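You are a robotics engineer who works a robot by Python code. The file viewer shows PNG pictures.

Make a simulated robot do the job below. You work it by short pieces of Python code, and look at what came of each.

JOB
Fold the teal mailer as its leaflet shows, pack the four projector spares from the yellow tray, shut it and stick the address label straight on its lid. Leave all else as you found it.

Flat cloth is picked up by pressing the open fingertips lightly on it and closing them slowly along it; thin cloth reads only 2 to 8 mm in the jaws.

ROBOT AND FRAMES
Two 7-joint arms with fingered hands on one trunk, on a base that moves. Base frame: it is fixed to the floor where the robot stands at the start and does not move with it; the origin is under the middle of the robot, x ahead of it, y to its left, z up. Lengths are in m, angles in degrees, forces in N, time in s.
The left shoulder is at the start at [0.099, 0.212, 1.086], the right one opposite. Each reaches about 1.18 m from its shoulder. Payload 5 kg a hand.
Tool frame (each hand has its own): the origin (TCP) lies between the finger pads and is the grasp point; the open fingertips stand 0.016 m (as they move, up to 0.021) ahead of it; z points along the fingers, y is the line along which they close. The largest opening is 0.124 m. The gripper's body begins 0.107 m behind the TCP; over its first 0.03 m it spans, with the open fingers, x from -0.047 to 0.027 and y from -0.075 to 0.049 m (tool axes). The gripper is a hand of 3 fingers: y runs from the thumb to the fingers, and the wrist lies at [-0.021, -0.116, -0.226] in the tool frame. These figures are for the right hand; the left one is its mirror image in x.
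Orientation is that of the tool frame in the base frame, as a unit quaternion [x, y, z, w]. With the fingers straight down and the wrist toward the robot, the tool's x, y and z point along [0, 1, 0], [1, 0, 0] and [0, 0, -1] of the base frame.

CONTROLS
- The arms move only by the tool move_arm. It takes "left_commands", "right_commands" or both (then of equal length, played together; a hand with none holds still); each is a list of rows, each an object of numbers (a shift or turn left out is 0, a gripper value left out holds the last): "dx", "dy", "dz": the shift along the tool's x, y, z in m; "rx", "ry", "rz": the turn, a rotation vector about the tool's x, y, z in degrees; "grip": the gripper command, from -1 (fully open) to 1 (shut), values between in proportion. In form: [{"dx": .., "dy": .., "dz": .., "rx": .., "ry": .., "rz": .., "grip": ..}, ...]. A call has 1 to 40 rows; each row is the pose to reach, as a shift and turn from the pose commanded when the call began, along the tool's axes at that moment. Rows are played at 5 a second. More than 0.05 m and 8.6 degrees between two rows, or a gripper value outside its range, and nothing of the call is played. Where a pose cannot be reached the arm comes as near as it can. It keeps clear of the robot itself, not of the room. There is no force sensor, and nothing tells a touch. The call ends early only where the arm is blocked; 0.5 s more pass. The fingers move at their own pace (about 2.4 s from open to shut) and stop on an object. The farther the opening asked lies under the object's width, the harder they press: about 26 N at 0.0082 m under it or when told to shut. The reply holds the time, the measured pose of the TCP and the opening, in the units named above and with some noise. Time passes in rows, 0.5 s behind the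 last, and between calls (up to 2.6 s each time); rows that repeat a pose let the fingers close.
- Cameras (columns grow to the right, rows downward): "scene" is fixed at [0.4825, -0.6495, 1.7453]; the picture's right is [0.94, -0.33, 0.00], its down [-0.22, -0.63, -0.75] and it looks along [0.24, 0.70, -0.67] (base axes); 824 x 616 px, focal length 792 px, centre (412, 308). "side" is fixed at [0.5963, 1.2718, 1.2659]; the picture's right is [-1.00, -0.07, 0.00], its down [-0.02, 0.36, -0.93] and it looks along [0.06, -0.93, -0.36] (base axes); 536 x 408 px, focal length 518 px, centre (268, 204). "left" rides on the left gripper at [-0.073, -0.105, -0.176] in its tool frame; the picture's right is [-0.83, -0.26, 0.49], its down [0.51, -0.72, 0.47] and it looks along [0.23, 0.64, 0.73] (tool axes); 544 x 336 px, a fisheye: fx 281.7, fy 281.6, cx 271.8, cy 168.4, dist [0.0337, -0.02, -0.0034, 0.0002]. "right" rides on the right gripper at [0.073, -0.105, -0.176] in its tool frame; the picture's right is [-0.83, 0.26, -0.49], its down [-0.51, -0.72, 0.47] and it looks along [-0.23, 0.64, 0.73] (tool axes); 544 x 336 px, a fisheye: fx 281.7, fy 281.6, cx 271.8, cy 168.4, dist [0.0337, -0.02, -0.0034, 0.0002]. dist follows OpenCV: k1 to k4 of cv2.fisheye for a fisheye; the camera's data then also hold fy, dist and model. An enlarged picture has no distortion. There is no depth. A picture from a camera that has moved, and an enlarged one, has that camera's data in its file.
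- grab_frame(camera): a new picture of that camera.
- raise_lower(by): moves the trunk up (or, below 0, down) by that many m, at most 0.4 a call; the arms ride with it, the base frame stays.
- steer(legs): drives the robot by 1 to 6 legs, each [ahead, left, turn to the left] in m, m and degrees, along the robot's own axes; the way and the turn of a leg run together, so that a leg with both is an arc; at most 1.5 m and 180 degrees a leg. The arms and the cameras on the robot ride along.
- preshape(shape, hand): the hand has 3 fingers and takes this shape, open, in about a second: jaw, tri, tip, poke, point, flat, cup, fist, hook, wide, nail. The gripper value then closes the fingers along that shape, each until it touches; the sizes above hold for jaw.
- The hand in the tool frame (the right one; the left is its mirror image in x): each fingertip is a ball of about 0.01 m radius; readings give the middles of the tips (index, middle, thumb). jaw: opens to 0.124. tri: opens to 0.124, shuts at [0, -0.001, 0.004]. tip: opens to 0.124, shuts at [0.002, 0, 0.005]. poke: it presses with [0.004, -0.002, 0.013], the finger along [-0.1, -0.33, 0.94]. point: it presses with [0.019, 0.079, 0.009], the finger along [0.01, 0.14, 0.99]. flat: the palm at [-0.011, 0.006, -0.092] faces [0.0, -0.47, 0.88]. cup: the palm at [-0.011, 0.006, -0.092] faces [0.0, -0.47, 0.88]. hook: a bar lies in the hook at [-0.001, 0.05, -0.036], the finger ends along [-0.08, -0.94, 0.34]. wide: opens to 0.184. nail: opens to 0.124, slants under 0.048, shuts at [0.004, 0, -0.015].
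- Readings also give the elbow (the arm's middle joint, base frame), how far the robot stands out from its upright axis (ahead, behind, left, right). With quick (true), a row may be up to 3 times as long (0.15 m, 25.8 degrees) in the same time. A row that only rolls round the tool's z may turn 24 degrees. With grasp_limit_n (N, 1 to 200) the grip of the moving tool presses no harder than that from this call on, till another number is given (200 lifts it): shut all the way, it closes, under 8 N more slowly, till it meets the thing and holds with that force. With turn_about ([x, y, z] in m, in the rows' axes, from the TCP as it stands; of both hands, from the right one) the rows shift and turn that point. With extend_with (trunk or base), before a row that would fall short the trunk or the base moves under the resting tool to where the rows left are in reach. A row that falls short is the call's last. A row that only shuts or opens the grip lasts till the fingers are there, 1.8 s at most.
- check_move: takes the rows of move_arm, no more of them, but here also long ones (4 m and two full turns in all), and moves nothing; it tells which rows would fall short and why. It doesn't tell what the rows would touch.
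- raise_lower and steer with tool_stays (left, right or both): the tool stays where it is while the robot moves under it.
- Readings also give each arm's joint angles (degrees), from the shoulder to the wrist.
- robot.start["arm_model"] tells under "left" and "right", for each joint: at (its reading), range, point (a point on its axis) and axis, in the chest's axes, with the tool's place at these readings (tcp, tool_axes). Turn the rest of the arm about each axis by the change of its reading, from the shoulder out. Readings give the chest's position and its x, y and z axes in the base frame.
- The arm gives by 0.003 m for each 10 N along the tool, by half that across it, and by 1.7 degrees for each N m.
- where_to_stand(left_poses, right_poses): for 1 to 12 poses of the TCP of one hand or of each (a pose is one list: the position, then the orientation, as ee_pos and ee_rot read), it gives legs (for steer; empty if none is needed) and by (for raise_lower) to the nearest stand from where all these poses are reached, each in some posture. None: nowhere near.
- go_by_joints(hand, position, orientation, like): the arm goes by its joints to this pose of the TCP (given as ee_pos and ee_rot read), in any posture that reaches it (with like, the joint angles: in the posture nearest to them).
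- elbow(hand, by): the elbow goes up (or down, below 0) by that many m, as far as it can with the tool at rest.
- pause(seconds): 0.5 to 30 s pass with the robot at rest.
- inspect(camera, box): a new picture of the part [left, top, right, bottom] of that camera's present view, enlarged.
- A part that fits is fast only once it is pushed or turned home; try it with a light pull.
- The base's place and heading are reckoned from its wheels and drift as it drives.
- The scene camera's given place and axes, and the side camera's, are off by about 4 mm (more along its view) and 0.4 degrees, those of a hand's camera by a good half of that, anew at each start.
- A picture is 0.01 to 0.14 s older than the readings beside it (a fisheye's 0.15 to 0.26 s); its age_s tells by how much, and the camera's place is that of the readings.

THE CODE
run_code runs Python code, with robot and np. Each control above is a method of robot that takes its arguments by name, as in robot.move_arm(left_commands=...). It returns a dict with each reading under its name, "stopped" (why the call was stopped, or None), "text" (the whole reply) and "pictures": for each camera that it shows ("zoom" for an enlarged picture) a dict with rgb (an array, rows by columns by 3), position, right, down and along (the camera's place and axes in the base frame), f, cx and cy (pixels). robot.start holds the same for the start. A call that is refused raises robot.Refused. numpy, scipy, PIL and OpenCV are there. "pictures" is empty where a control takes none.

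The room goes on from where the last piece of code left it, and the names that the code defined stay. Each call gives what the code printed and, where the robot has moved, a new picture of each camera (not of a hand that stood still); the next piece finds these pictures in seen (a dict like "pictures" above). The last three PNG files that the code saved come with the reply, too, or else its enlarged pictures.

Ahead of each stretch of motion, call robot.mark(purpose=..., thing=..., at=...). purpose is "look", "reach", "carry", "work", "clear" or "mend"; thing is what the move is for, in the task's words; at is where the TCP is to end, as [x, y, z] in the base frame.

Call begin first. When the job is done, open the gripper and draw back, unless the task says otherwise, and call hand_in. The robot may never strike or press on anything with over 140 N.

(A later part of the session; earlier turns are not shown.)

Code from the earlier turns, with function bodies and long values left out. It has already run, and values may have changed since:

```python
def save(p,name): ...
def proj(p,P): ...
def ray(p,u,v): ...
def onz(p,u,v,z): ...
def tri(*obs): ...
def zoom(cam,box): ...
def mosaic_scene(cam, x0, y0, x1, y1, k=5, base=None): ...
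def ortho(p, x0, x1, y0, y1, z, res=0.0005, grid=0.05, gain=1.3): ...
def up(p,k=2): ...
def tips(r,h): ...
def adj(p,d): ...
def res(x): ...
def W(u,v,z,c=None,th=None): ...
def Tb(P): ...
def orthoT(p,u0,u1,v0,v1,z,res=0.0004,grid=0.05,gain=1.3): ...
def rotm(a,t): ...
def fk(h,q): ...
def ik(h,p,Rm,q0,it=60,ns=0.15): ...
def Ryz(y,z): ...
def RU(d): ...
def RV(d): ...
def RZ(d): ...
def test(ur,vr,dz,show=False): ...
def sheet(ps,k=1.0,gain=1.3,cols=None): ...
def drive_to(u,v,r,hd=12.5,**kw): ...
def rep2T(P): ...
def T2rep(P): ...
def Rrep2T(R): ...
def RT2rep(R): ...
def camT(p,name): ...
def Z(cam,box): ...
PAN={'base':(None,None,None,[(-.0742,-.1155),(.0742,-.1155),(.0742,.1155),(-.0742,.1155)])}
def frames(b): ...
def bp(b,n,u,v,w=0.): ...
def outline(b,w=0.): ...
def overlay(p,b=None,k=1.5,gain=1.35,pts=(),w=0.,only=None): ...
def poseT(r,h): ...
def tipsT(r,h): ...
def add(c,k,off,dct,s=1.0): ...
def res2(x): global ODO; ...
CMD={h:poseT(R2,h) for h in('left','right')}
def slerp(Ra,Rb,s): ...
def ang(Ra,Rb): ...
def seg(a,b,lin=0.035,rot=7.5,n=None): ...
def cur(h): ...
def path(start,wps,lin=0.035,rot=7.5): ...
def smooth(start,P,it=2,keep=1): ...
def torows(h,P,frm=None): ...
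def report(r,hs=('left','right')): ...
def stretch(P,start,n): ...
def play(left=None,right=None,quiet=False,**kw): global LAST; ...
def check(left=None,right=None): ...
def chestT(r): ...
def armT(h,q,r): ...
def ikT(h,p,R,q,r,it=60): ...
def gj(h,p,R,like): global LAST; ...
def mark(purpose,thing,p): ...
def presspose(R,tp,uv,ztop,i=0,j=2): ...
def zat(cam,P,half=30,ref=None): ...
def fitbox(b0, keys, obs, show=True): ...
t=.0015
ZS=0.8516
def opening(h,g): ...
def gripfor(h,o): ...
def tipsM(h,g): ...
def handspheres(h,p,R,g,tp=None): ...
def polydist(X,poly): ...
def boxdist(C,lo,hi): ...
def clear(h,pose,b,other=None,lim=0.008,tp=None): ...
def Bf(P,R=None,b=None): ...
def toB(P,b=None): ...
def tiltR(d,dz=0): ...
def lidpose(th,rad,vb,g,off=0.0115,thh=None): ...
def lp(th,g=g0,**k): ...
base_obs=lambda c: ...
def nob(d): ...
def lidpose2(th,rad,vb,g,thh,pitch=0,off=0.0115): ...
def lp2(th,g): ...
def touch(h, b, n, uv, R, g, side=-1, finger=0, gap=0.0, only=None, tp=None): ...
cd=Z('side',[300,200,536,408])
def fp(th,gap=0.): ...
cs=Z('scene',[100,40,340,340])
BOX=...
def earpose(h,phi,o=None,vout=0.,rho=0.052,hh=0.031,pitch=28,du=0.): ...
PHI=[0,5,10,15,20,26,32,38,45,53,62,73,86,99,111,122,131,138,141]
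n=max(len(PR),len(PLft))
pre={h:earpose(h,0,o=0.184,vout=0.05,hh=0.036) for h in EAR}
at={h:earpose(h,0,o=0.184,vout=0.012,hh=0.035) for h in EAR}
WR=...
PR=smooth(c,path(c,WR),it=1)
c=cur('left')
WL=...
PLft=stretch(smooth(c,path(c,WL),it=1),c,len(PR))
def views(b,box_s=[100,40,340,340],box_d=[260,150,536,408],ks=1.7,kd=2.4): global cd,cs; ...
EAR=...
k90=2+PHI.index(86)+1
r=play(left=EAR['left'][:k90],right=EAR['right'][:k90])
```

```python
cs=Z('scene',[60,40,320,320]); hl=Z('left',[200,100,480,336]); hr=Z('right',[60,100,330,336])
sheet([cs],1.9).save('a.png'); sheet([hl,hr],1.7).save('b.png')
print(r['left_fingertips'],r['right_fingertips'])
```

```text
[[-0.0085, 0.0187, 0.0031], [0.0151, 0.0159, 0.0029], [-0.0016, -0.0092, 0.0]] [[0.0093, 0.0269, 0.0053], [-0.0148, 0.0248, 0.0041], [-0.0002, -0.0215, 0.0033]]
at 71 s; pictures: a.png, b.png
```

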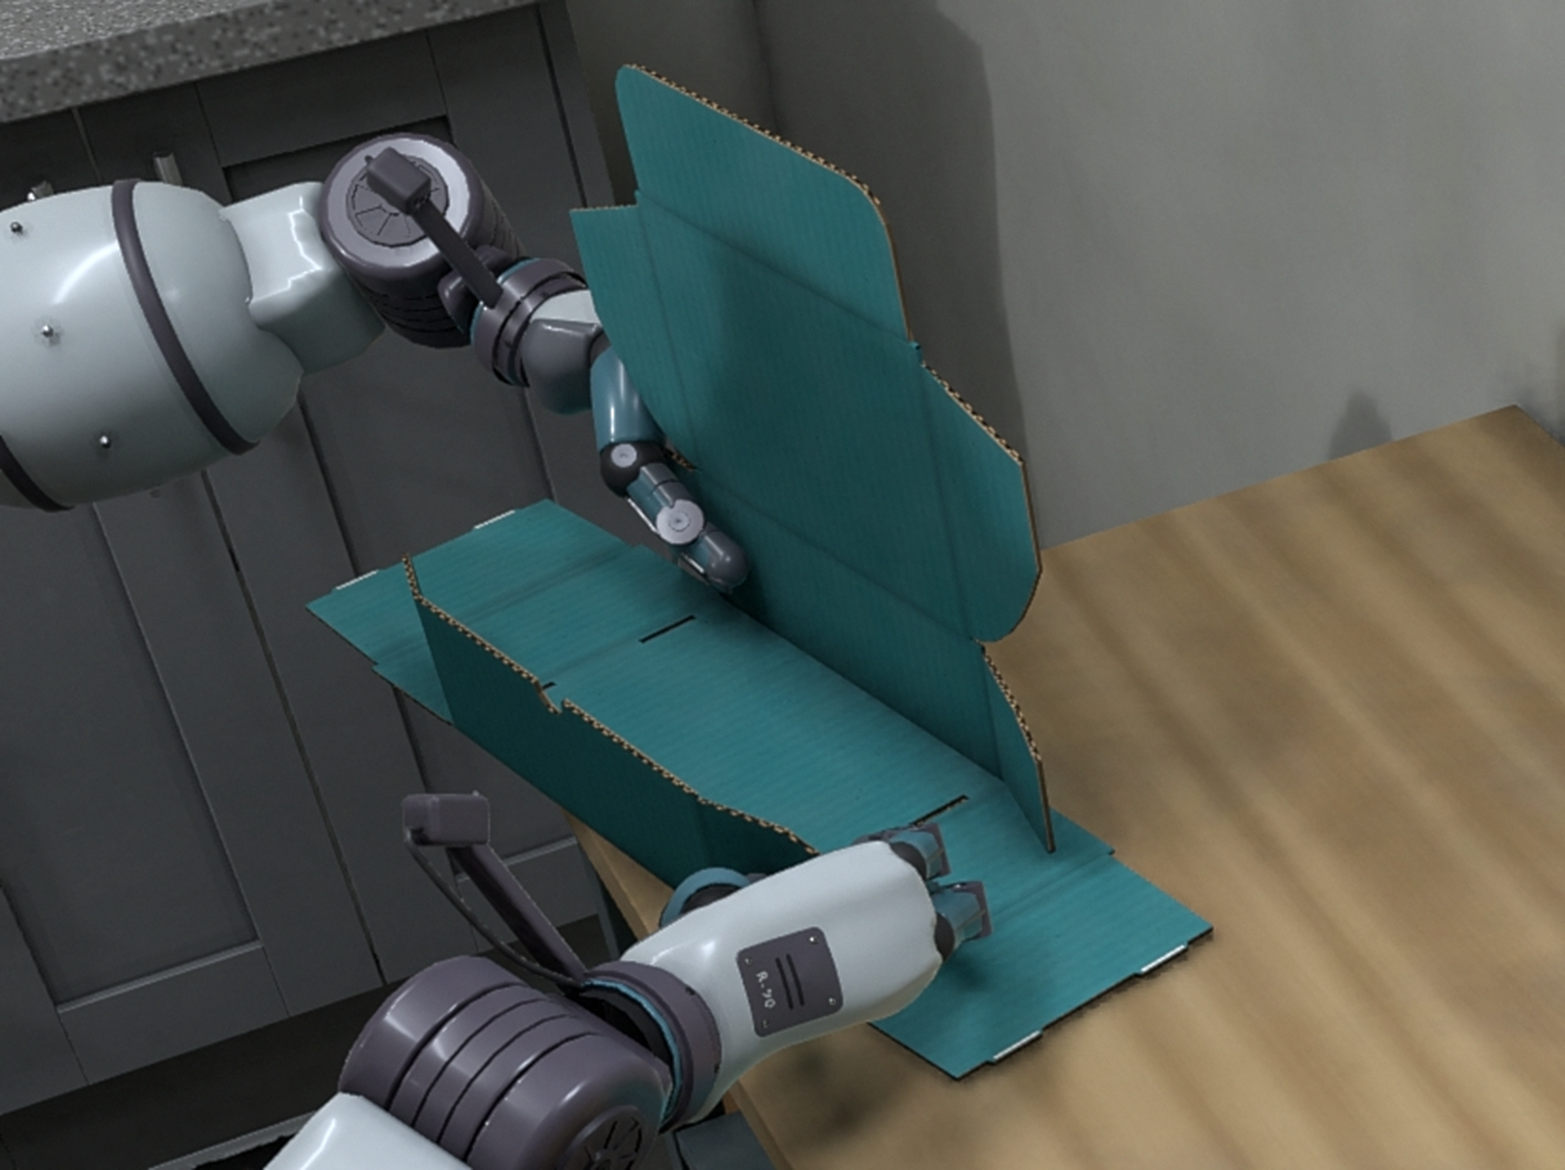

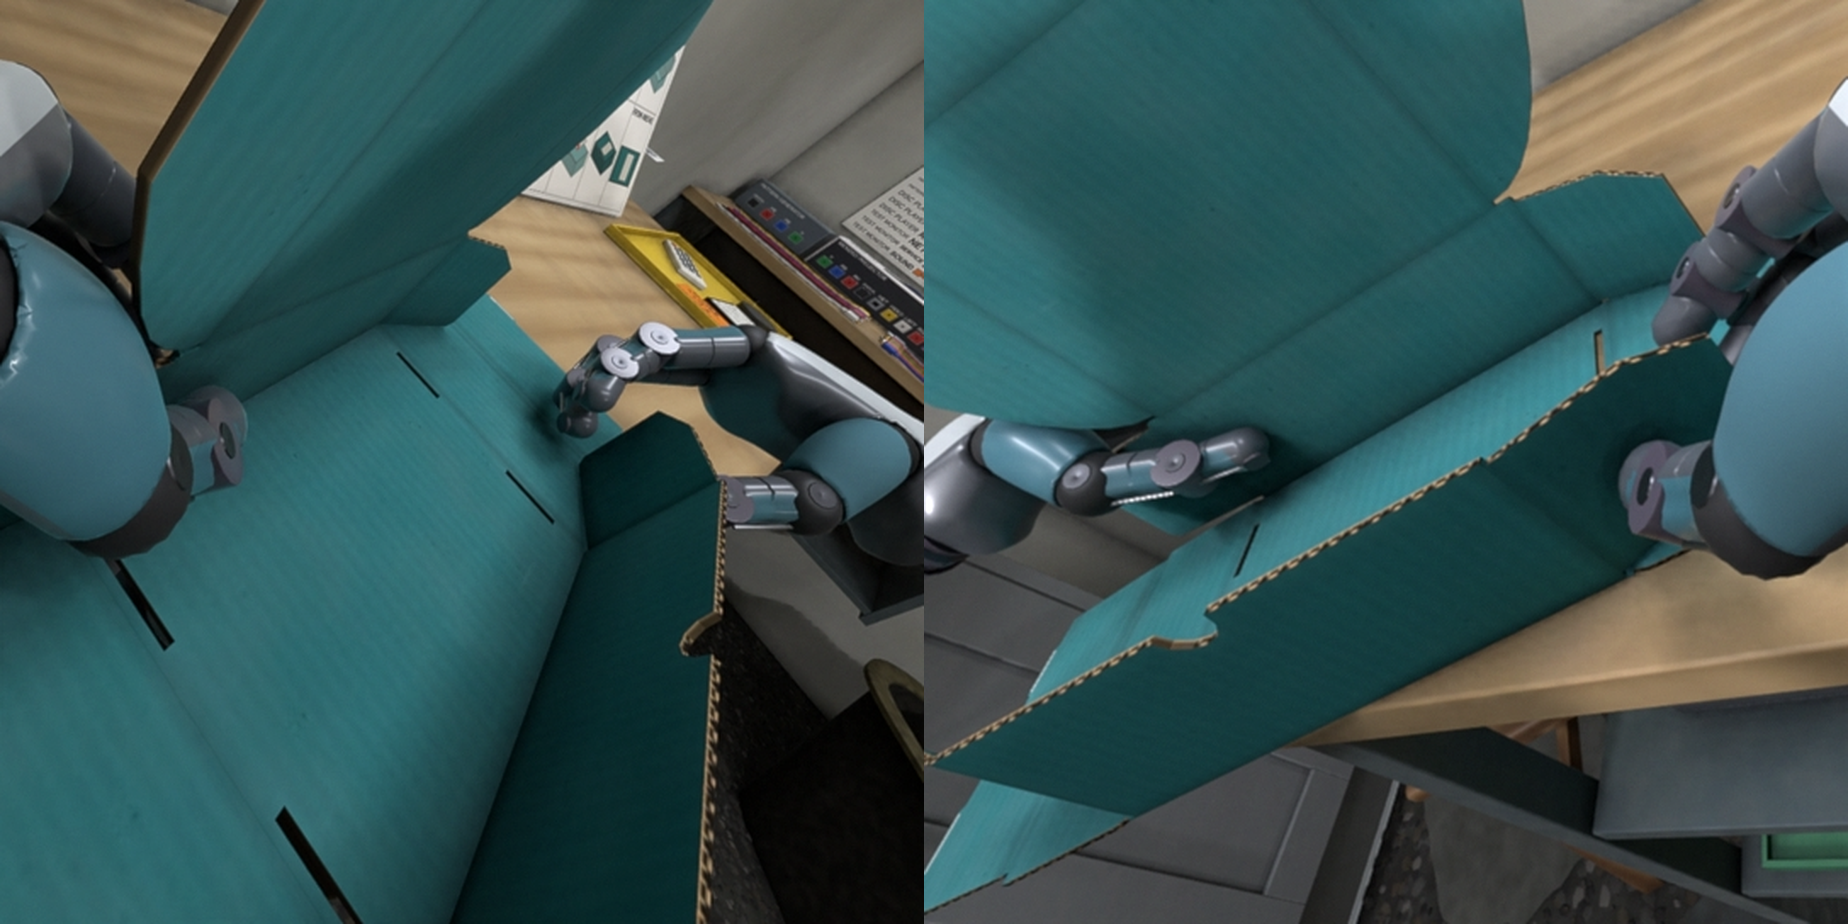

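```python
k=1.9
b0=dict(BOX,yaw=18,u=-0.08,v=0.2,Br=15,Fl=15,Fr=15)
BOX=fitbox(b0,['u','v','yaw','z','F','B','lid','Br','Fl','Fr'],[(cs,k,'Ir',(.0682,-.2662,t),(1212,927)),(cs,k,'Ir',(-.0682,-.2662,t),(957,1076)),(cs,k,'Il',(.0682,.2662,t),(549,500)),(cs,k,'Il',(-.0682,.2662,t),(306,604)),
(cs,k,'lid',(.292,.1045,t),(636,192)),(cs,k,'lid',(.292,-.1045,t),(917,344)),(cs,k,'Dl',(.263,.169,t),(570,211)),(cs,k,'Dr',(.263,-.169,t),(1020,462)),(cs,k,'Br',(.1295,-.183,0),(1039,762)),(cs,k,'B',(.147,-.113,0),(985,648)),
(cs,k,'F',(-.147,.113,0),(417,594)),(cs,k,'F',(-.147,-.113,0),(703,802)),(cs,k,'Fl',(-.1422,.158,0),(406,556)),(hl,1.7,'Fr',(-.1295,-.183,0),(660,412)),(hl,1.7,'Br',(.1295,-.183,0),(509,268)),(hl,1.7,'F',(-.147,-.113,0),(722,480)),(hr,1.7,'Fr',(-.1295,-.183,0),(1708-924,336)),(hr,1.7,'Br',(.1295,-.183,0),(1665-924,175))])
print([np.round(bp(BOX,'base',a,b_),3) for a in(-.074,.074) for b_ in(-.115,.115)])
print(toB(tipsT(r,'left')).round(3),toB(tipsT(r,'right')).round(3))
def com(b):
    Fm=frames(b);tot=0;m=np.zeros(3)
    for n in PAN:
        P=np.array(PAN[n][3]);x,y=P.T;cr=x*np.roll(y,-1)-np.roll(x,-1)*y;A=cr.sum()/2
        c=np.array([((x+np.roll(x,-1))*cr).sum()/(6*A),((y+np.roll(y,-1))*cr).sum()/(6*A),0]);m+=abs(A)*(Fm[n][0]@c+Fm[n][1]);tot+=abs(A)
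    return m/tot
print(com(BOX))
overlay(cs,BOX,1.7).save('a.png')
```

```text
{'u': -0.0776, 'v': 0.2209, 'yaw': 14.9837, 'z': -0.0013, 'F': 89.1777, 'B': 88.839, 'lid': 0.9179, 'Br': 20.7566, 'Fl': 23.8845, 'Fr': 15.9703} res mm [ 0.3  0.4  0.5  1.4 -1.9 -4.5 -1.2 -3.1  0.4  1.  -0.   2.2  0.6 -0.4
  1.1  1.2 -1.1  0.3 -0.1  0.2 -1.3  1.  -3.1 -2.4 -0.  -0.1 -0.8  0.8
 -1.1  0.7 -2.4 -0.   3.2 -2.4  0.3 -1.6]
[array([-0.119,  0.091,  0.85 ]), array([-0.179,  0.313,  0.85 ]), array([0.024, 0.129, 0.85 ]), array([-0.036,  0.351,  0.85 ])]
[[0.083 0.064 0.042]
 [0.085 0.075 0.021]
 [0.061 0.082 0.038]] [[-0.031 -0.162  0.043]
 [-0.039 -0.172  0.022]
 [-0.077 -0.145  0.036]]
[-0.05484573  0.22698101  0.91210565]
at 71 s; pictures: a.png
```

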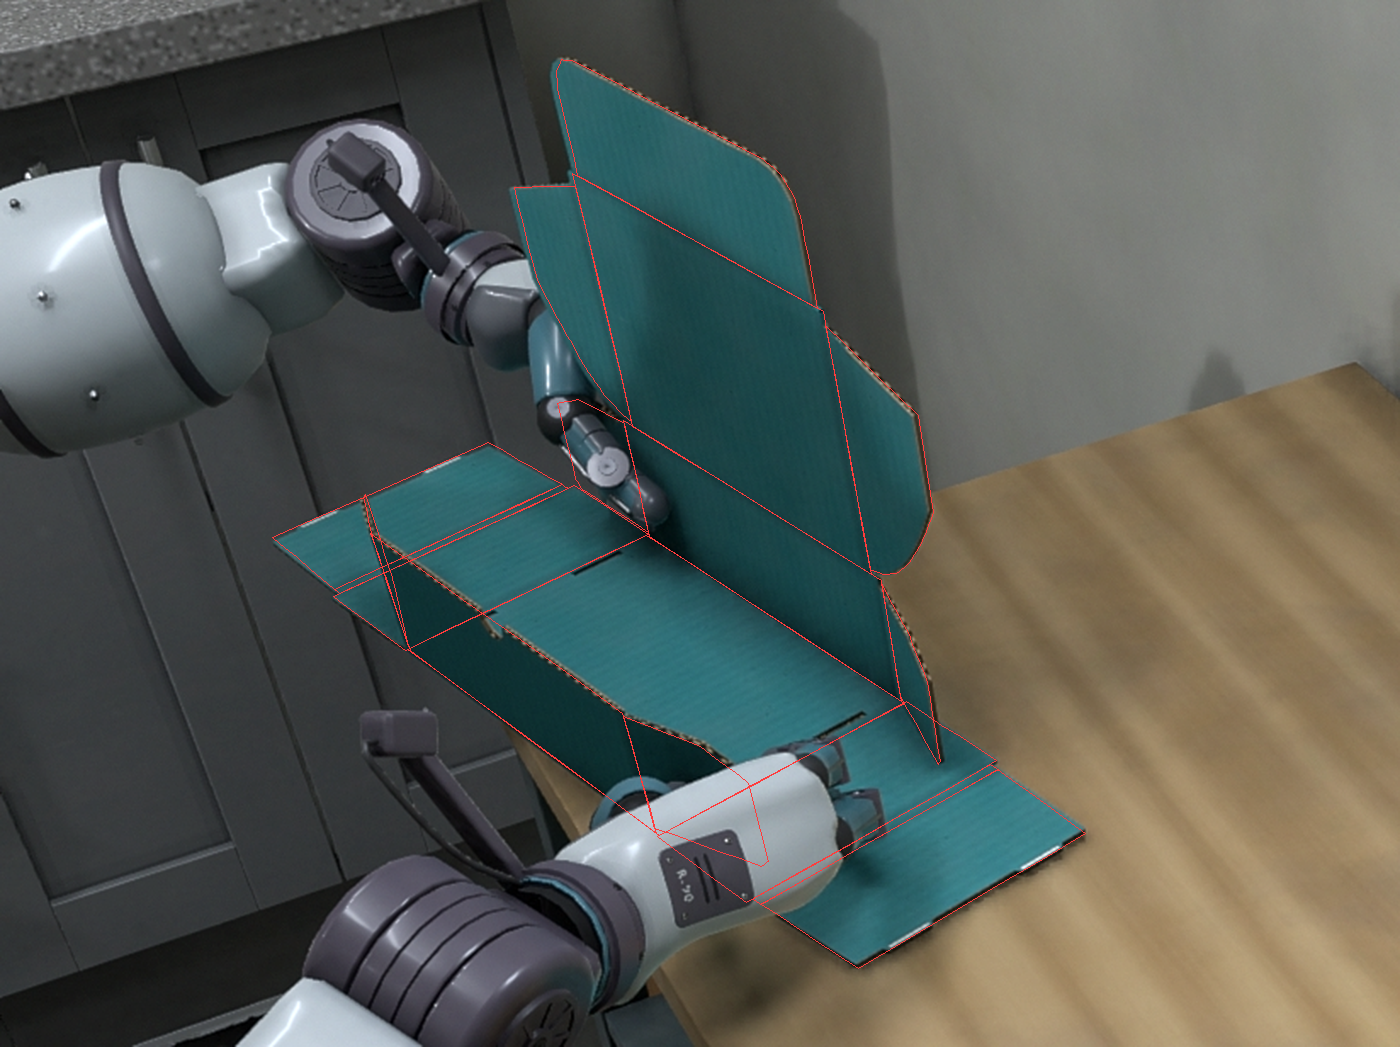

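```python
BOX=dict(BOX,z=0,Bl=15)
def holdpose(h,o,uv,pitch=55,b=None):
    b=b or BOX; s=1 if h=='left' else -1; g=gripfor(h,o)
    R=RZ(b['yaw'])@Ryz([1,0,0],[0,-s*np.cos(np.radians(pitch)),-np.sin(np.radians(pitch))])
    p,R=presspose(R,tipsM(h,g),Bf([uv[0],uv[1],0],b=b)[:2],ZS,i=1); return (p,R,g)
hp=holdpose('right',0.066,(-0.008,-0.035)); print(nob(clear('right',hp,BOX,lim=0.012)))
c=cur('right')
WR=[(c[0]+[-0.012,-0.012,0.06],slerp(c[1],hp[1],0.25),gripfor('right',0.055),0.018),(Bf([-0.018,-0.09,0.095]),slerp(c[1],hp[1],0.8),hp[2],0.025),(hp[0]+[0,0,0.025],hp[1],hp[2],0.025),(hp[0]+[0,0,0.004],hp[1],hp[2],0.011)]
PR=smooth(c,path(c,WR),it=1)+[(hp[0]+[0,0,-0.001],hp[1],hp[2]),(hp[0]+[0,0,-0.0045],hp[1],hp[2])]
print([nob(clear('right',ps,BOX,cur('left'),lim=0.008)) for ps in PR]); check(right=PR)
```

```text
{'thumb-F': -2, 'thumbtip-F': 11, 'middle-B': 7, 'index-B': 11, 'index-lid': 12}
[{'middletip-Fr': 5, 'thumbtip-Fr': 6}, {'middletip-Fr': 4}, {}, {}, {}, {'thumbtip-F': 7}, {'thumbtip-F': 4}, {'thumbtip-F': 5}, {'thumbtip-F': 5}, {'thumb-F': 4, 'thumbtip-F': 7}, {'thumb-F': 4}, {'thumb-F': 4}, {'thumb-F': 2, 'middle-B': 7, 'middle-lid': 7}, {'thumb-F': 0, 'middle-B': 7}, {'thumb-F': -2, 'middle-B': 7}, {'thumb-F': -3, 'middle-B': 7}]
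check 16 every row is in reach
right fingertips at the last pose, as now bent (base frame): [[0.483, 0.681, 0.869], [0.492, 0.663, 0.856], [0.444, 0.651, 0.86]]
at 71 s; pictures: scene, side
```

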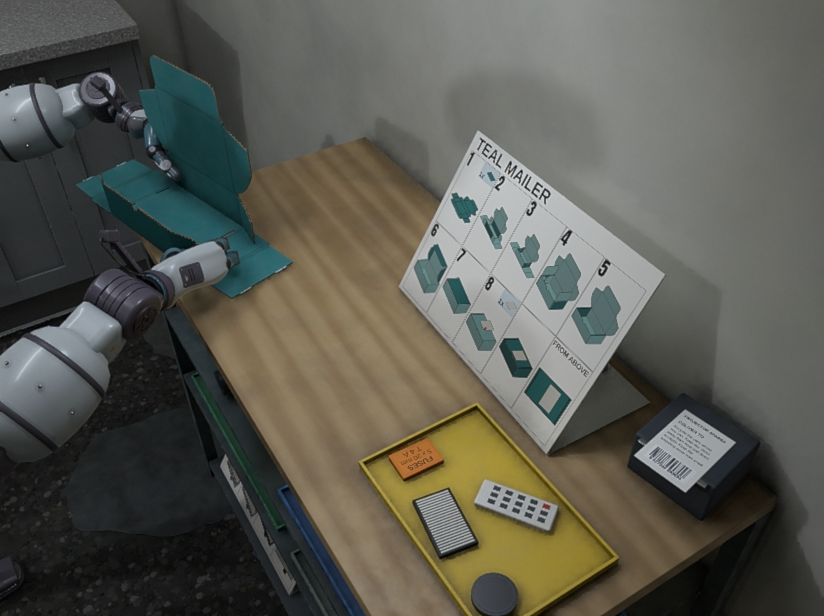

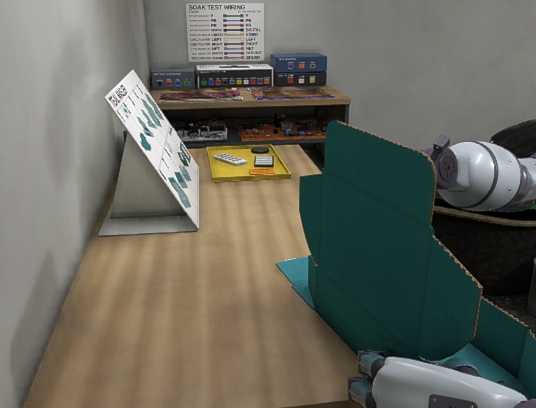

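```python
def holdpose(h,o,uv,pitch=55,psi=0,b=None,i=None):
    b=b or BOX; s=1 if h=='left' else -1; g=gripfor(h,o)
    R=RZ(b['yaw']-s*psi)@Ryz([1,0,0],[0,-s*np.cos(np.radians(pitch)),-np.sin(np.radians(pitch))])
    w=tipsM(h,g)@R.T; i=int(w[1][2]<w[0][2]) if i is None else i
    p,R=presspose(R,tipsM(h,g),Bf([uv[0],uv[1],0],b=b)[:2],ZS,i=i); return (p,R,g)
for o,uv,pit,psi in[(0.07,(-0.003,-0.04),70,20),(0.08,(0,-0.045),75,35),(0.08,(0,-0.045),80,45),(0.08,(0.003,-0.045),90,50),(0.08,(0.005,-0.045),100,60)]:
    hp=holdpose('right',o,uv,pit,psi); C,Rr,N=handspheres('right',*hp)
    print(o,pit,psi,nob(clear('right',hp,BOX,lim=0.02)),toB(hp[0]+tipsM('right',hp[2])@hp[1].T).round(3).tolist(),round(ang(hp[1],CMD['right'][1])))
```

```text
0.07 70 20 {'middle-base': 16, 'thumb-base': 18, 'thumbtip-F': 14, 'thumb-F': 15, 'middle-B': -4, 'index-B': 7, 'middle-lid': 2, 'index-lid': 8, 'middle-table': 19} [[0.033, -0.01, 0.018], [0.041, -0.032, 0.01], [-0.047, -0.048, 0.011]] 62
0.08 75 35 {'middle-base': 16, 'thumb-base': 19, 'thumbtip-F': 17, 'thumb-F': 19, 'middle-B': -5, 'index-B': 12, 'middletip-B': 18, 'middle-lid': -1, 'index-lid': 12, 'palm-lid': 19, 'middle-table': 19} [[0.031, -0.003, 0.016], [0.045, -0.023, 0.01], [-0.045, -0.067, 0.011]] 76
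0.08 80 45 {'middle-base': 17, 'thumb-base': 19, 'middle-B': 2, 'middle-lid': 5, 'middle-table': 20} [[0.023, 0.002, 0.014], [0.04, -0.015, 0.01], [-0.04, -0.075, 0.011]] 87
0.08 90 50 {'middle-base': 17, 'index-base': 17, 'thumb-base': 19, 'middle-B': 8, 'middle-lid': 11, 'middle-table': 20, 'index-table': 20} [[0.022, 0.004, 0.01], [0.041, -0.012, 0.01], [-0.035, -0.078, 0.011]] 96
0.08 100 60 {'index-base': 16, 'thumb-base': 19, 'middle-B': 13, 'middletip-B': 16, 'middle-lid': 14, 'thumbtip-Sr': 15, 'index-table': 19} [[0.026, -0.0, 0.01], [0.047, -0.012, 0.014], [-0.016, -0.09, 0.011]] 108
at 71 s; pictures: none, as the robot has not moved
```

```python
hp=holdpose('right',0.08,(-0.008,-0.052),80,45); print(nob(clear('right',hp,BOX,lim=0.015)))
c=cur('right')
WR=[(c[0]+[-0.008,-0.008,0.062],slerp(c[1],hp[1],0.2),gripfor('right',0.055),0.02),(Bf([-0.014,-0.085,0.10]),slerp(c[1],hp[1],0.75),hp[2],0.025),(hp[0]+[0,0,0.03],hp[1],hp[2],0.025),(hp[0]+[0,0,0.004],hp[1],hp[2],0.013)]
PR=smooth(c,path(c,WR),it=1)+[(hp[0]+[0,0,-0.001],hp[1],hp[2]),(hp[0]+[0,0,-0.0045],hp[1],hp[2])]
cl=[nob(clear('right',ps,BOX,cur('left'),lim=0.006)) for ps in PR]; print(cl)
txt=robot.check_move(right_commands=torows('right',PR))['text']; print(txt)
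if 'short' not in txt and all(v>1 for d in cl for v in d.values()):
    mark('mend','teal mailer',hp[0]); r=play(right=PR); print(toB(tipsT(r,'right')).round(4))
    c=cur('left'); pre=earpose('left',0,o=0.16,vout=0.055,hh=0.037)
    WL=[(c[0],c[1],gripfor('left',0.05)),(c[0]+[-0.012,0.02,0.003],slerp(c[1],pre[1],0.3),gripfor('left',0.075),0.012),(Bf([0.055,0.215,0.043]),slerp(c[1],pre[1],0.8),gripfor('left',0.12),0.025),pre+(0.02,)]
    PLft=path(c,WL); print([clear('left',ps,BOX,cur('right'),lim=0.004) for ps in PLft]); check(left=PLft)
```

```text
{'thumbtip-F': 13, 'middle-B': 10, 'middle-lid': 12}
[{'thumbtip-Fr': 5}, {}, {}, {}, {}, {}, {}, {}, {'thumbtip-F': 5}, {}, {}, {'middle-lid': 6}, {}, {}, {}, {}, {}, {}]
every row is in reach
right fingertips at the last pose, as now bent (base frame): [[0.467, 0.672, 0.86], [0.489, 0.663, 0.857], [0.461, 0.622, 0.858]]
left at [-0.0341  0.3144  0.8889] err mm [-1.6  0.2  0.2] deg [-0.3  0.2  0.1] w 0.0263 q [39, 33, -16, 90, 93, -58, 10]
right at [-0.0769  0.1729  0.8712] err mm [1.2 0.5 8.9] deg [-0.4  0.2  0. ] w 0.0793 q [62, 30, -49, 100, 66, -67, -9]
t 74.9 chest [-0.711  0.148  1.313]
[[ 0.0171 -0.0044  0.0171]
 [ 0.0339 -0.0221  0.0141]
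 [-0.0489 -0.0829  0.0151]]
[{'thumb-Bl': -12}, {'thumb-Bl': -3}, {}, {}, {}, {}, {}, {}, {}, {}, {}]
check 11 every row is in reach
left fingertips at the last pose, as now bent (base frame): [[0.382, 0.883, 0.889], [0.375, 0.893, 0.867], [0.337, 0.866, 0.882]]
at 75 s; pictures: scene, right, left, side
```

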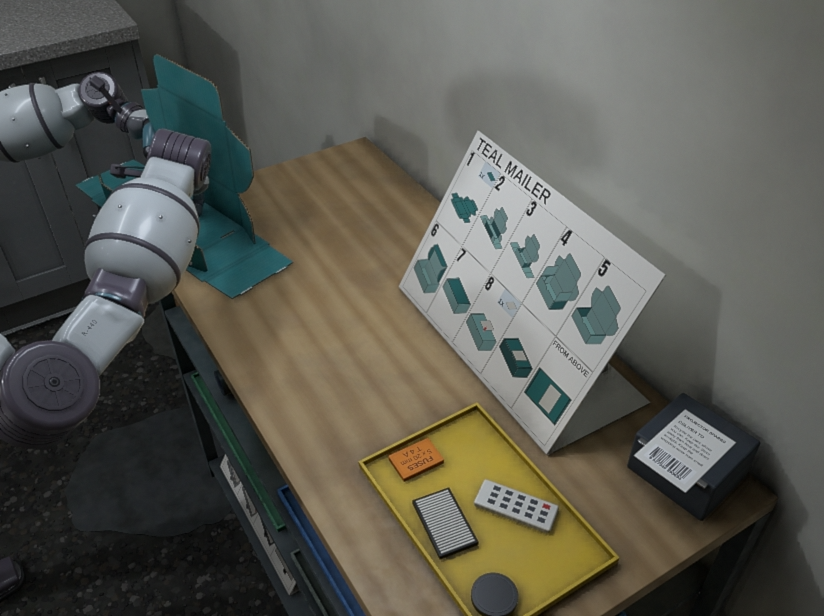

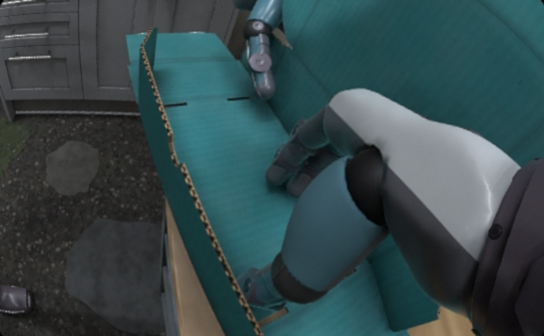

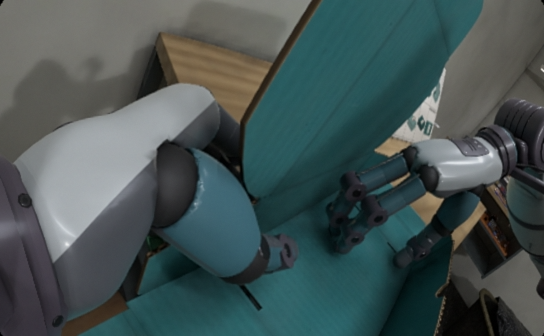

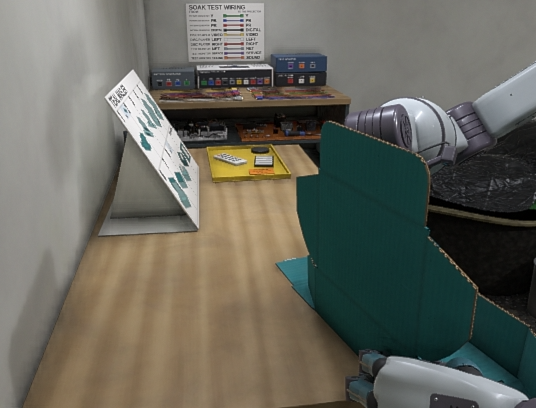

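```python
print(r['right_fingertips'])
hl=Z('left',[315,160,455,300]); hr=Z('right',[200,130,400,336])
overlay(hl,BOX,2.2,pts=tipsT(r,'right'),w=.0015).save('a.png'); overlay(hr,BOX,2,pts=tipsT(r,'right'),w=.0015).save('b.png')
```

```text
[[0.0085, 0.05, 0.0058], [-0.016, 0.0493, 0.0047], [0.0001, -0.0522, 0.0029]]
at 75 s; pictures: a.png, b.png
```

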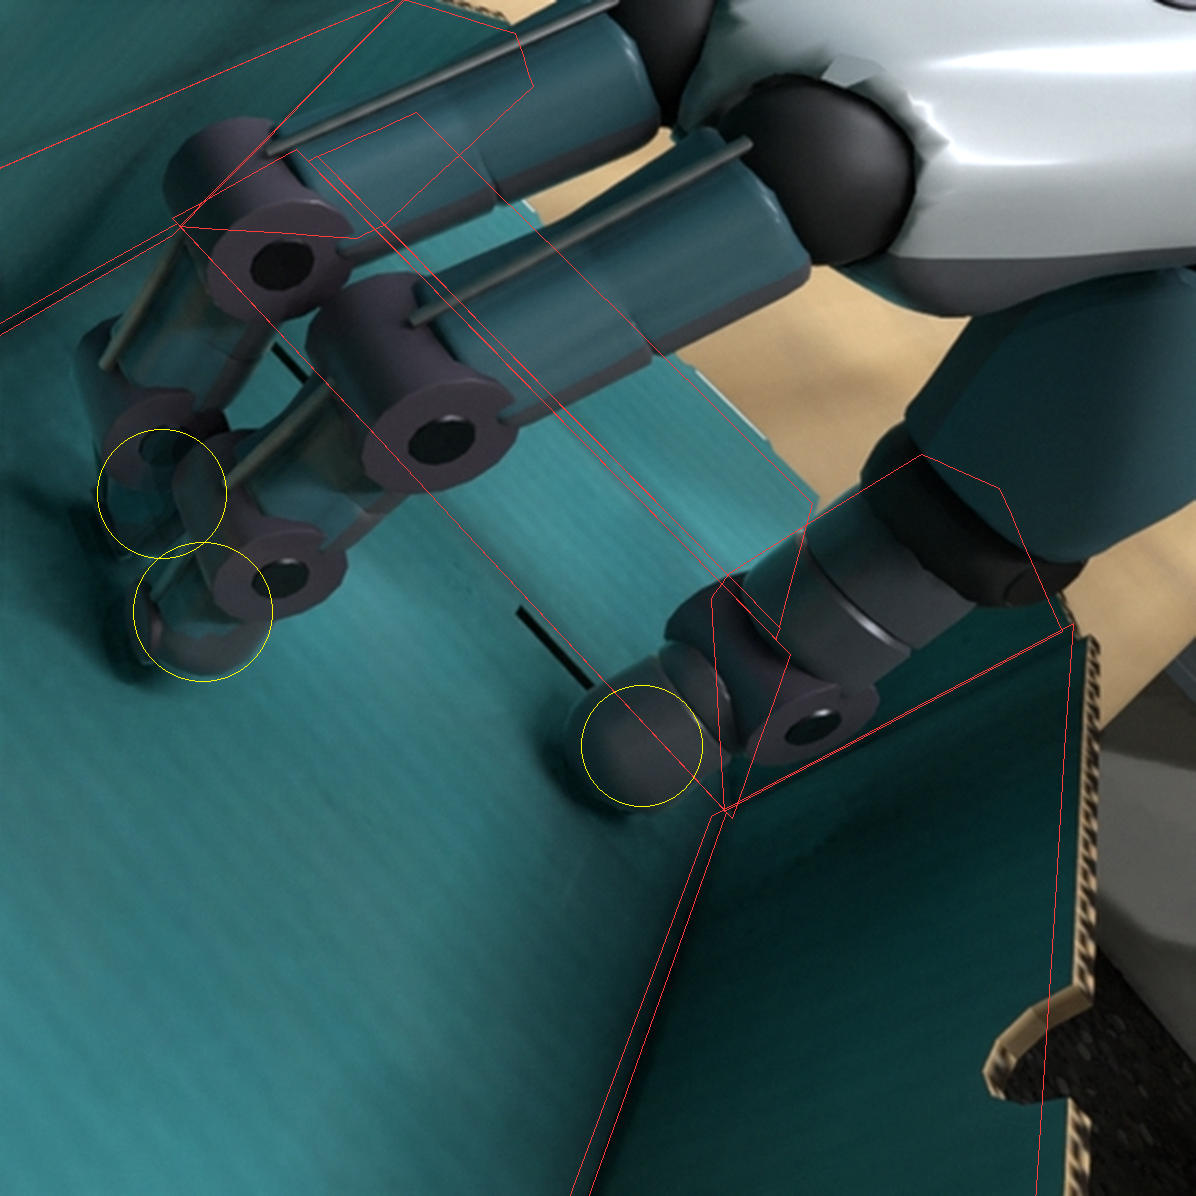

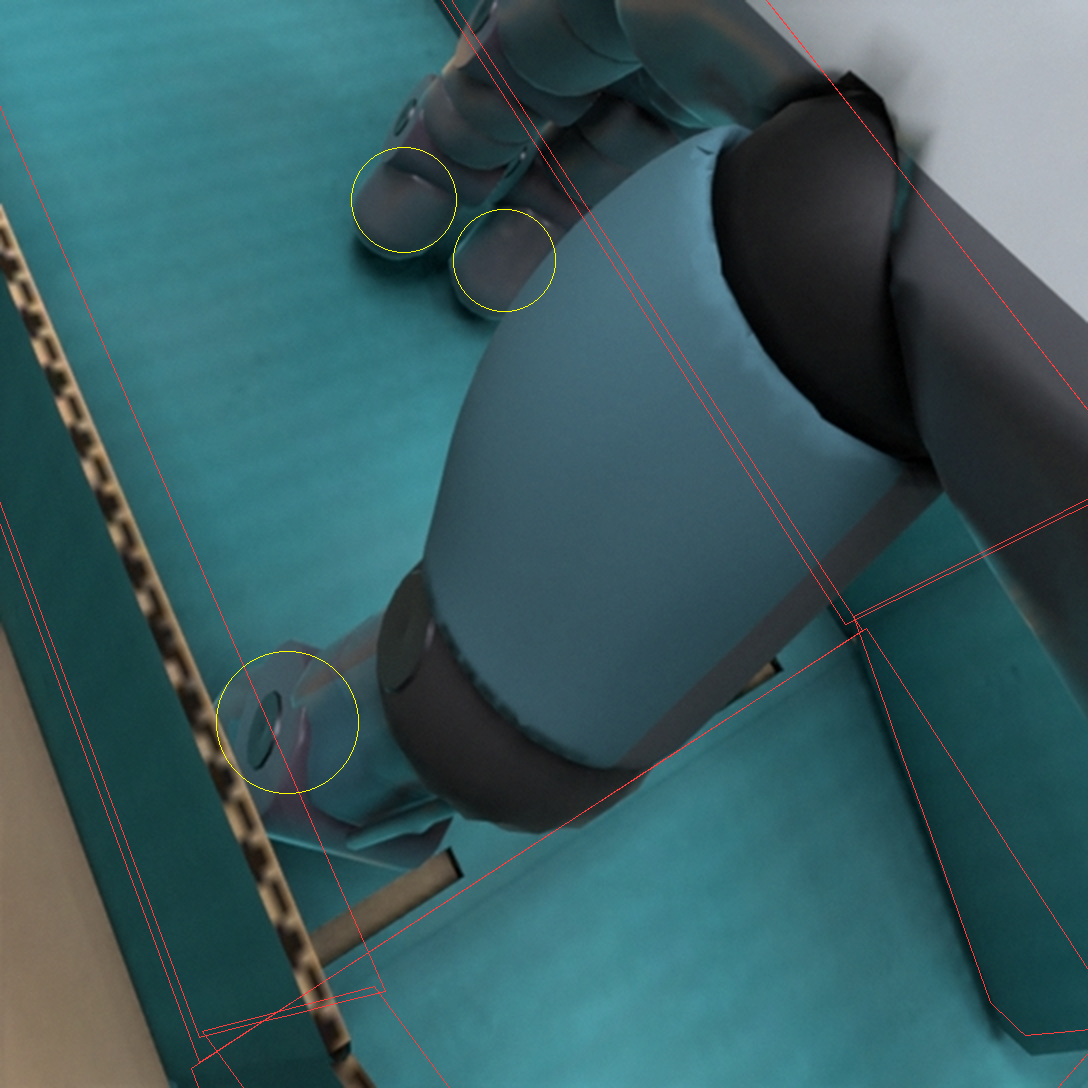

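```python
c=cur('right'); mark('reach','left ears of the teal mailer',pre[0])
r=play(left=PLft,right=[(c[0]+[0,0,0.002],c[1],c[2])])
hl=Z('left',[170,40,470,336]); cs=Z('scene',[60,40,320,320])
overlay(hl,BOX,2.2).save('a.png'); overlay(cs,BOX,1.7).save('b.png')
```

```text
left at [-0.1327  0.4275  0.8852] err mm [0.1 0.2 0.8] deg [-0.2 -0.2  0. ] w 0.114 q [8, 41, 2, 113, 76, -35, 35]
right at [-0.0772  0.1726  0.8699] err mm [0.8 0.1 5.6] deg [-0.7 -0.1  0. ] w 0.0781 q [62, 30, -50, 100, 66, -67, -9]
t 78.4 chest [-0.709  0.148  1.312]
at 79 s; pictures: scene, left, side, a.png, b.png
```

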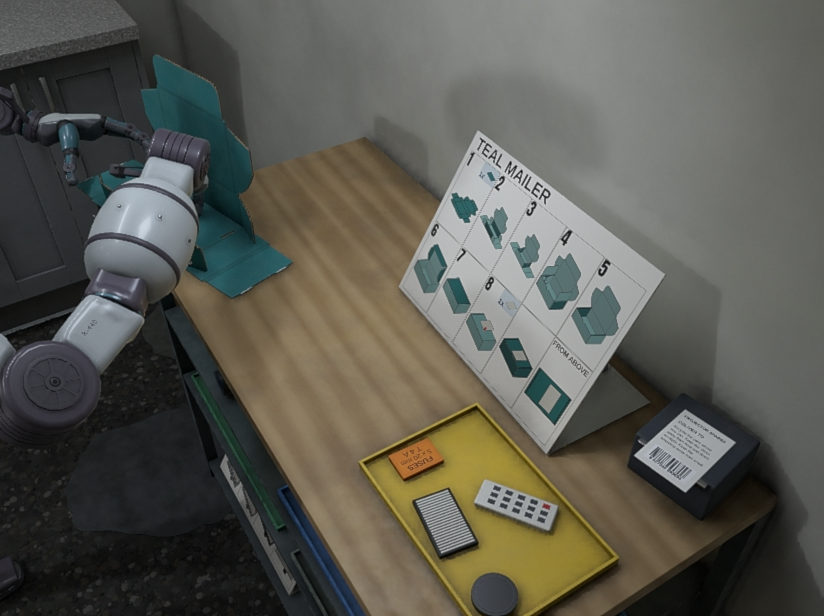

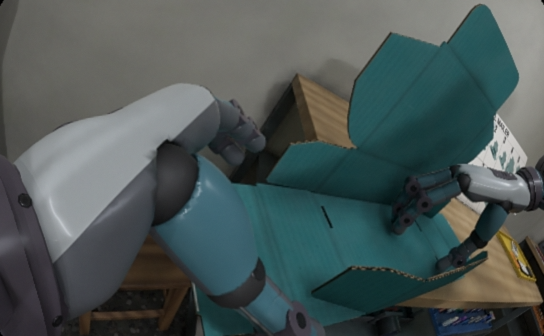

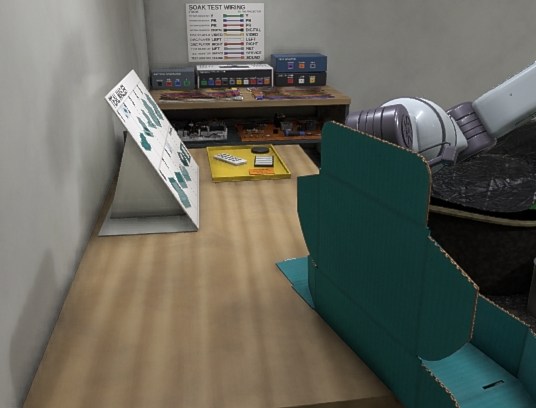

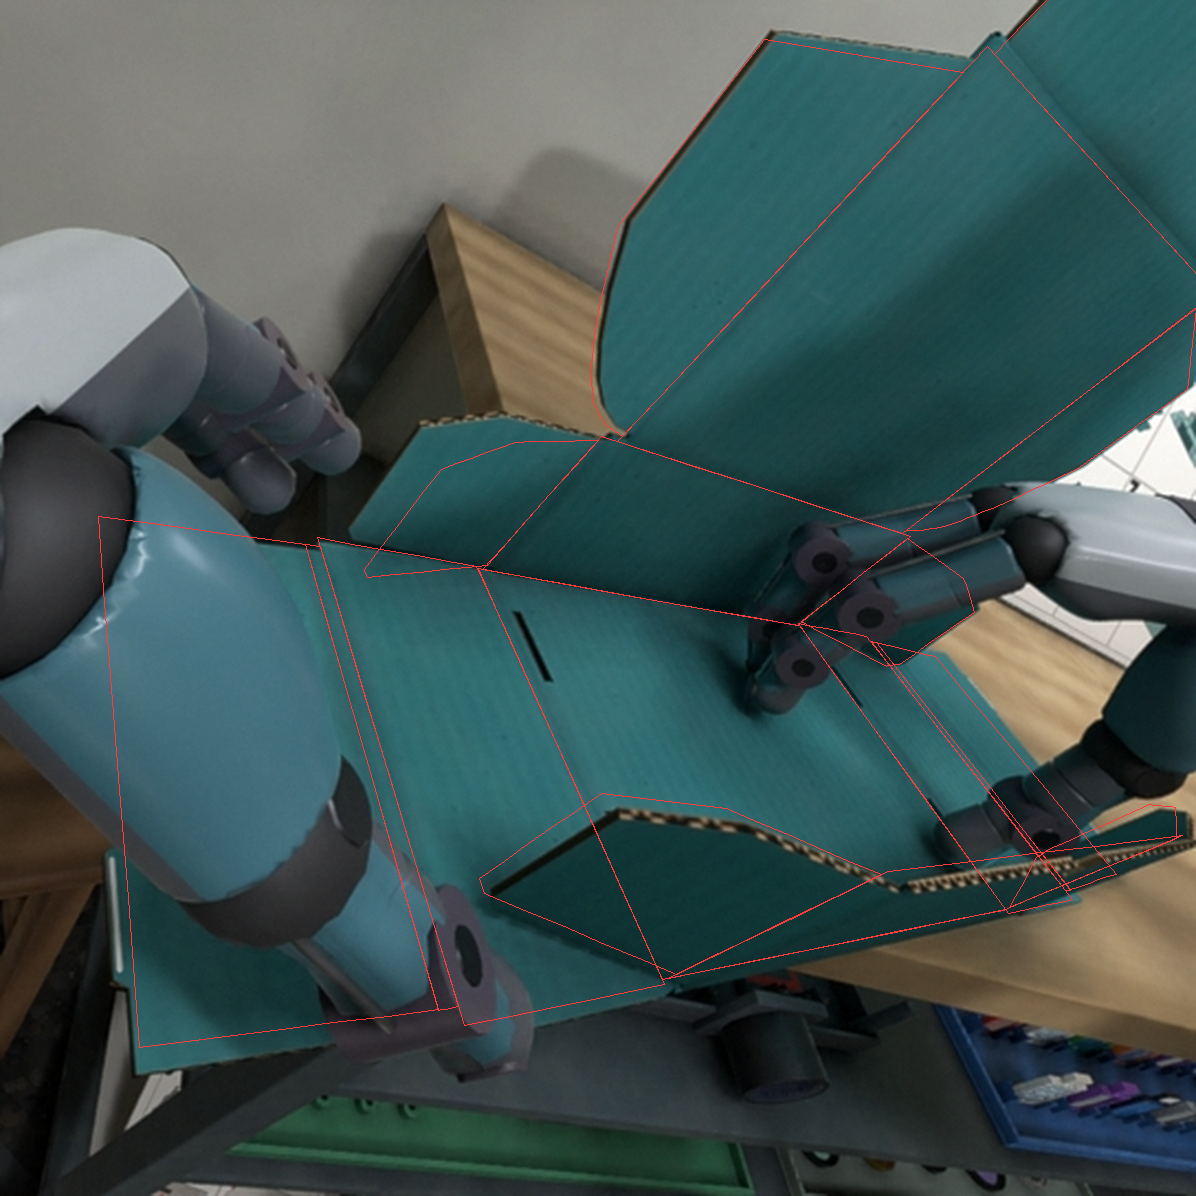

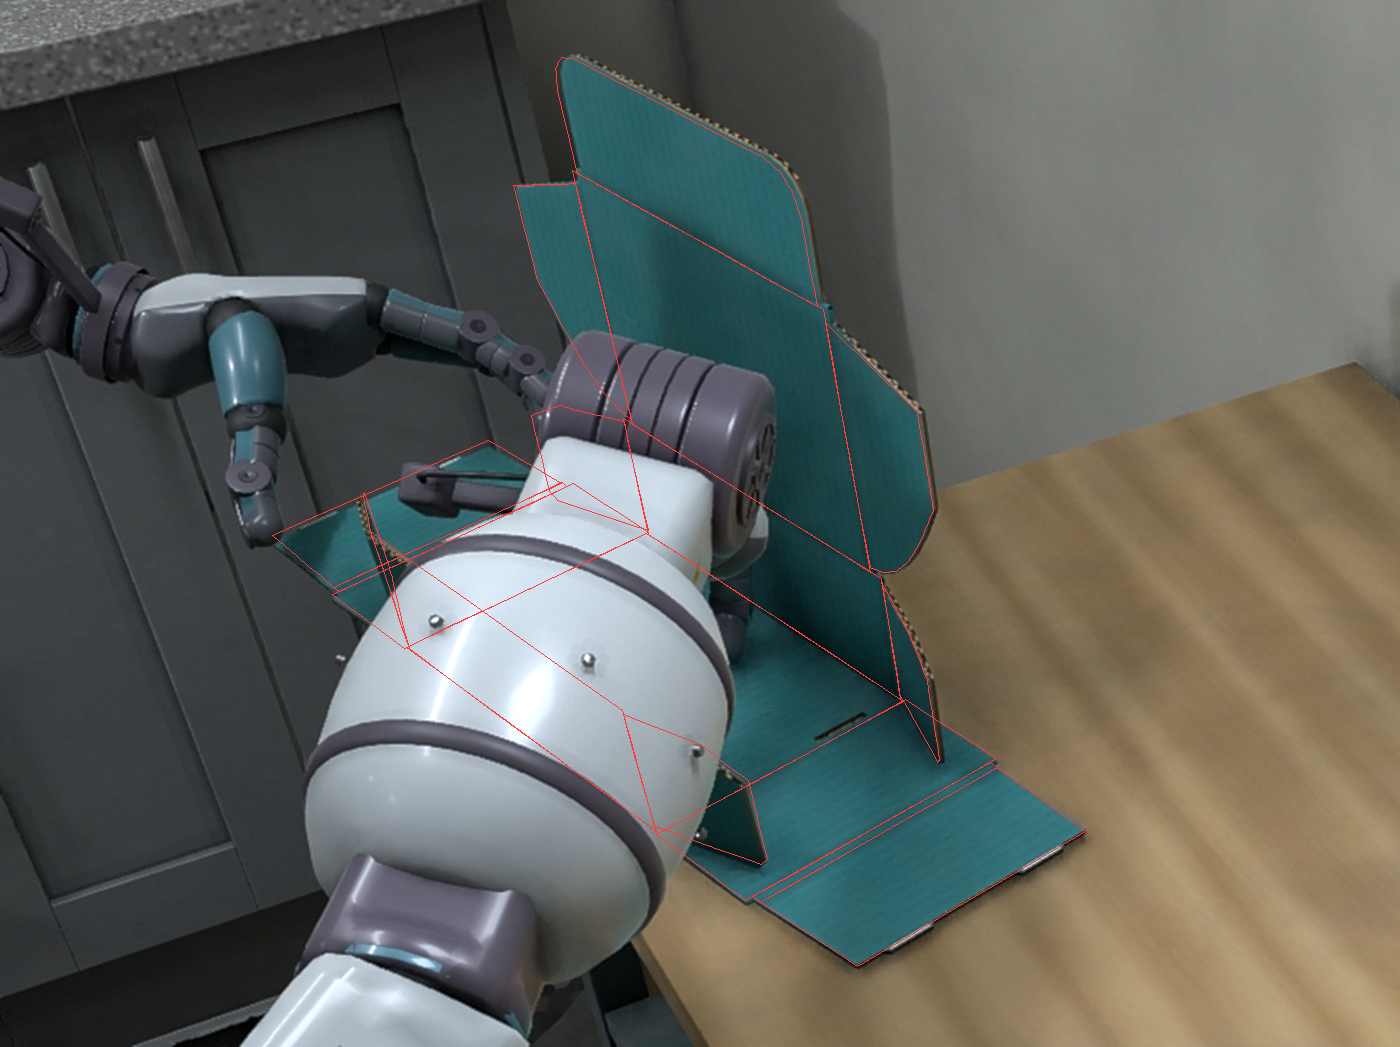

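```python
k=2.2
BOX=fitbox(dict(BOX,Bl=0),['u','v','yaw','F','B','Bl','Fl'],[(hl,k,'Bl',(.1295,.183,0),(422,425)),(hl,k,'Bl',(.0822,.183,0),(349,531)),(hl,k,'Fl',(-.1295,.183,0),(620,815)),(hl,k,'Fl',(-.0822,.183,0),(492,892)),(hl,k,'F',(-.147,.113,0),(903,888)),(hl,k,'Il',(-.0682,.2662,t),(135,1073)),(hl,k,'Dl',(.263,.169,0),(771,33)),(hl,k,'B',(.147,.113,0),(612,436)),
(cs,1.7,'Ir',(.0682,-.2662,t),(1086,829)),(cs,1.7,'Ir',(-.0682,-.2662,t),(858,965)),(cs,1.7,'lid',(.292,-.1045,0),(829,305))])
PHI=[0,5,10,15,20,26,32,38,45,53,62,73,86]
E1=[earpose('left',0,o=0.176,vout=0.03,hh=0.036,rho=0.05),earpose('left',0,o=0.176,vout=0.012,hh=0.036,rho=0.05),earpose('left',0,o=0.172,vout=0.003,hh=0.036,rho=0.05),earpose('left',0,o=0.163,hh=0.036,rho=0.05)]+[earpose('left',f,hh=0.036,rho=0.05) for f in PHI]
print([clear('left',ps,BOX,cur('right'),lim=0.004) for ps in E1[:4]])
mark('work','left ears of the teal mailer',E1[-1][0])
r=play(left=E1); print(r['left_fingertips'])
hl=Z('left',[170,100,420,336]); hr=Z('right',[100,0,330,200]); b=dict(BOX,Fl=86,Bl=86)
overlay(hl,b,2).save('a.png'); overlay(hr,b,2).save('b.png')
```

```text
{'u': -0.0795, 'v': 0.219, 'yaw': 15.3772, 'F': 88.0354, 'B': 87.6221, 'Bl': -1.9334, 'Fl': 23.3938} res mm [-1.3  1.2 -1.  -0.2 -0.7 -0.3 -0.4  0.4  0.3  0.5  3.4 -0.9 -1.7  1.8
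 -2.6  1.2 -0.5  0.2  0.1  0.4 -0.1  1.1]
[{}, {}, {}, {'index-Bl': 0, 'indextip-Bl': 1, 'middletip-Bl': 2}]
left at [-0.1154  0.3505  0.8894] err mm [-0.4  2.3 -0.3] deg [-0.2 -0.1  0.1] w 0.0436 q [14, 34, -4, 116, 59, -38, 46]
right at [-0.0772  0.1728  0.8698] err mm [0.8 0.3 5.5] deg [-0.8 -0.1  0. ] w 0.078 q [62, 30, -50, 100, 66, -67, -9]
t 83.2 chest [-0.71   0.148  1.312]
[[-0.0074, 0.0307, 0.0035], [0.0151, 0.0289, 0.0032], [0.0006, -0.0199, 0.0002]]
at 84 s; pictures: scene, left, side, a.png, b.png
```

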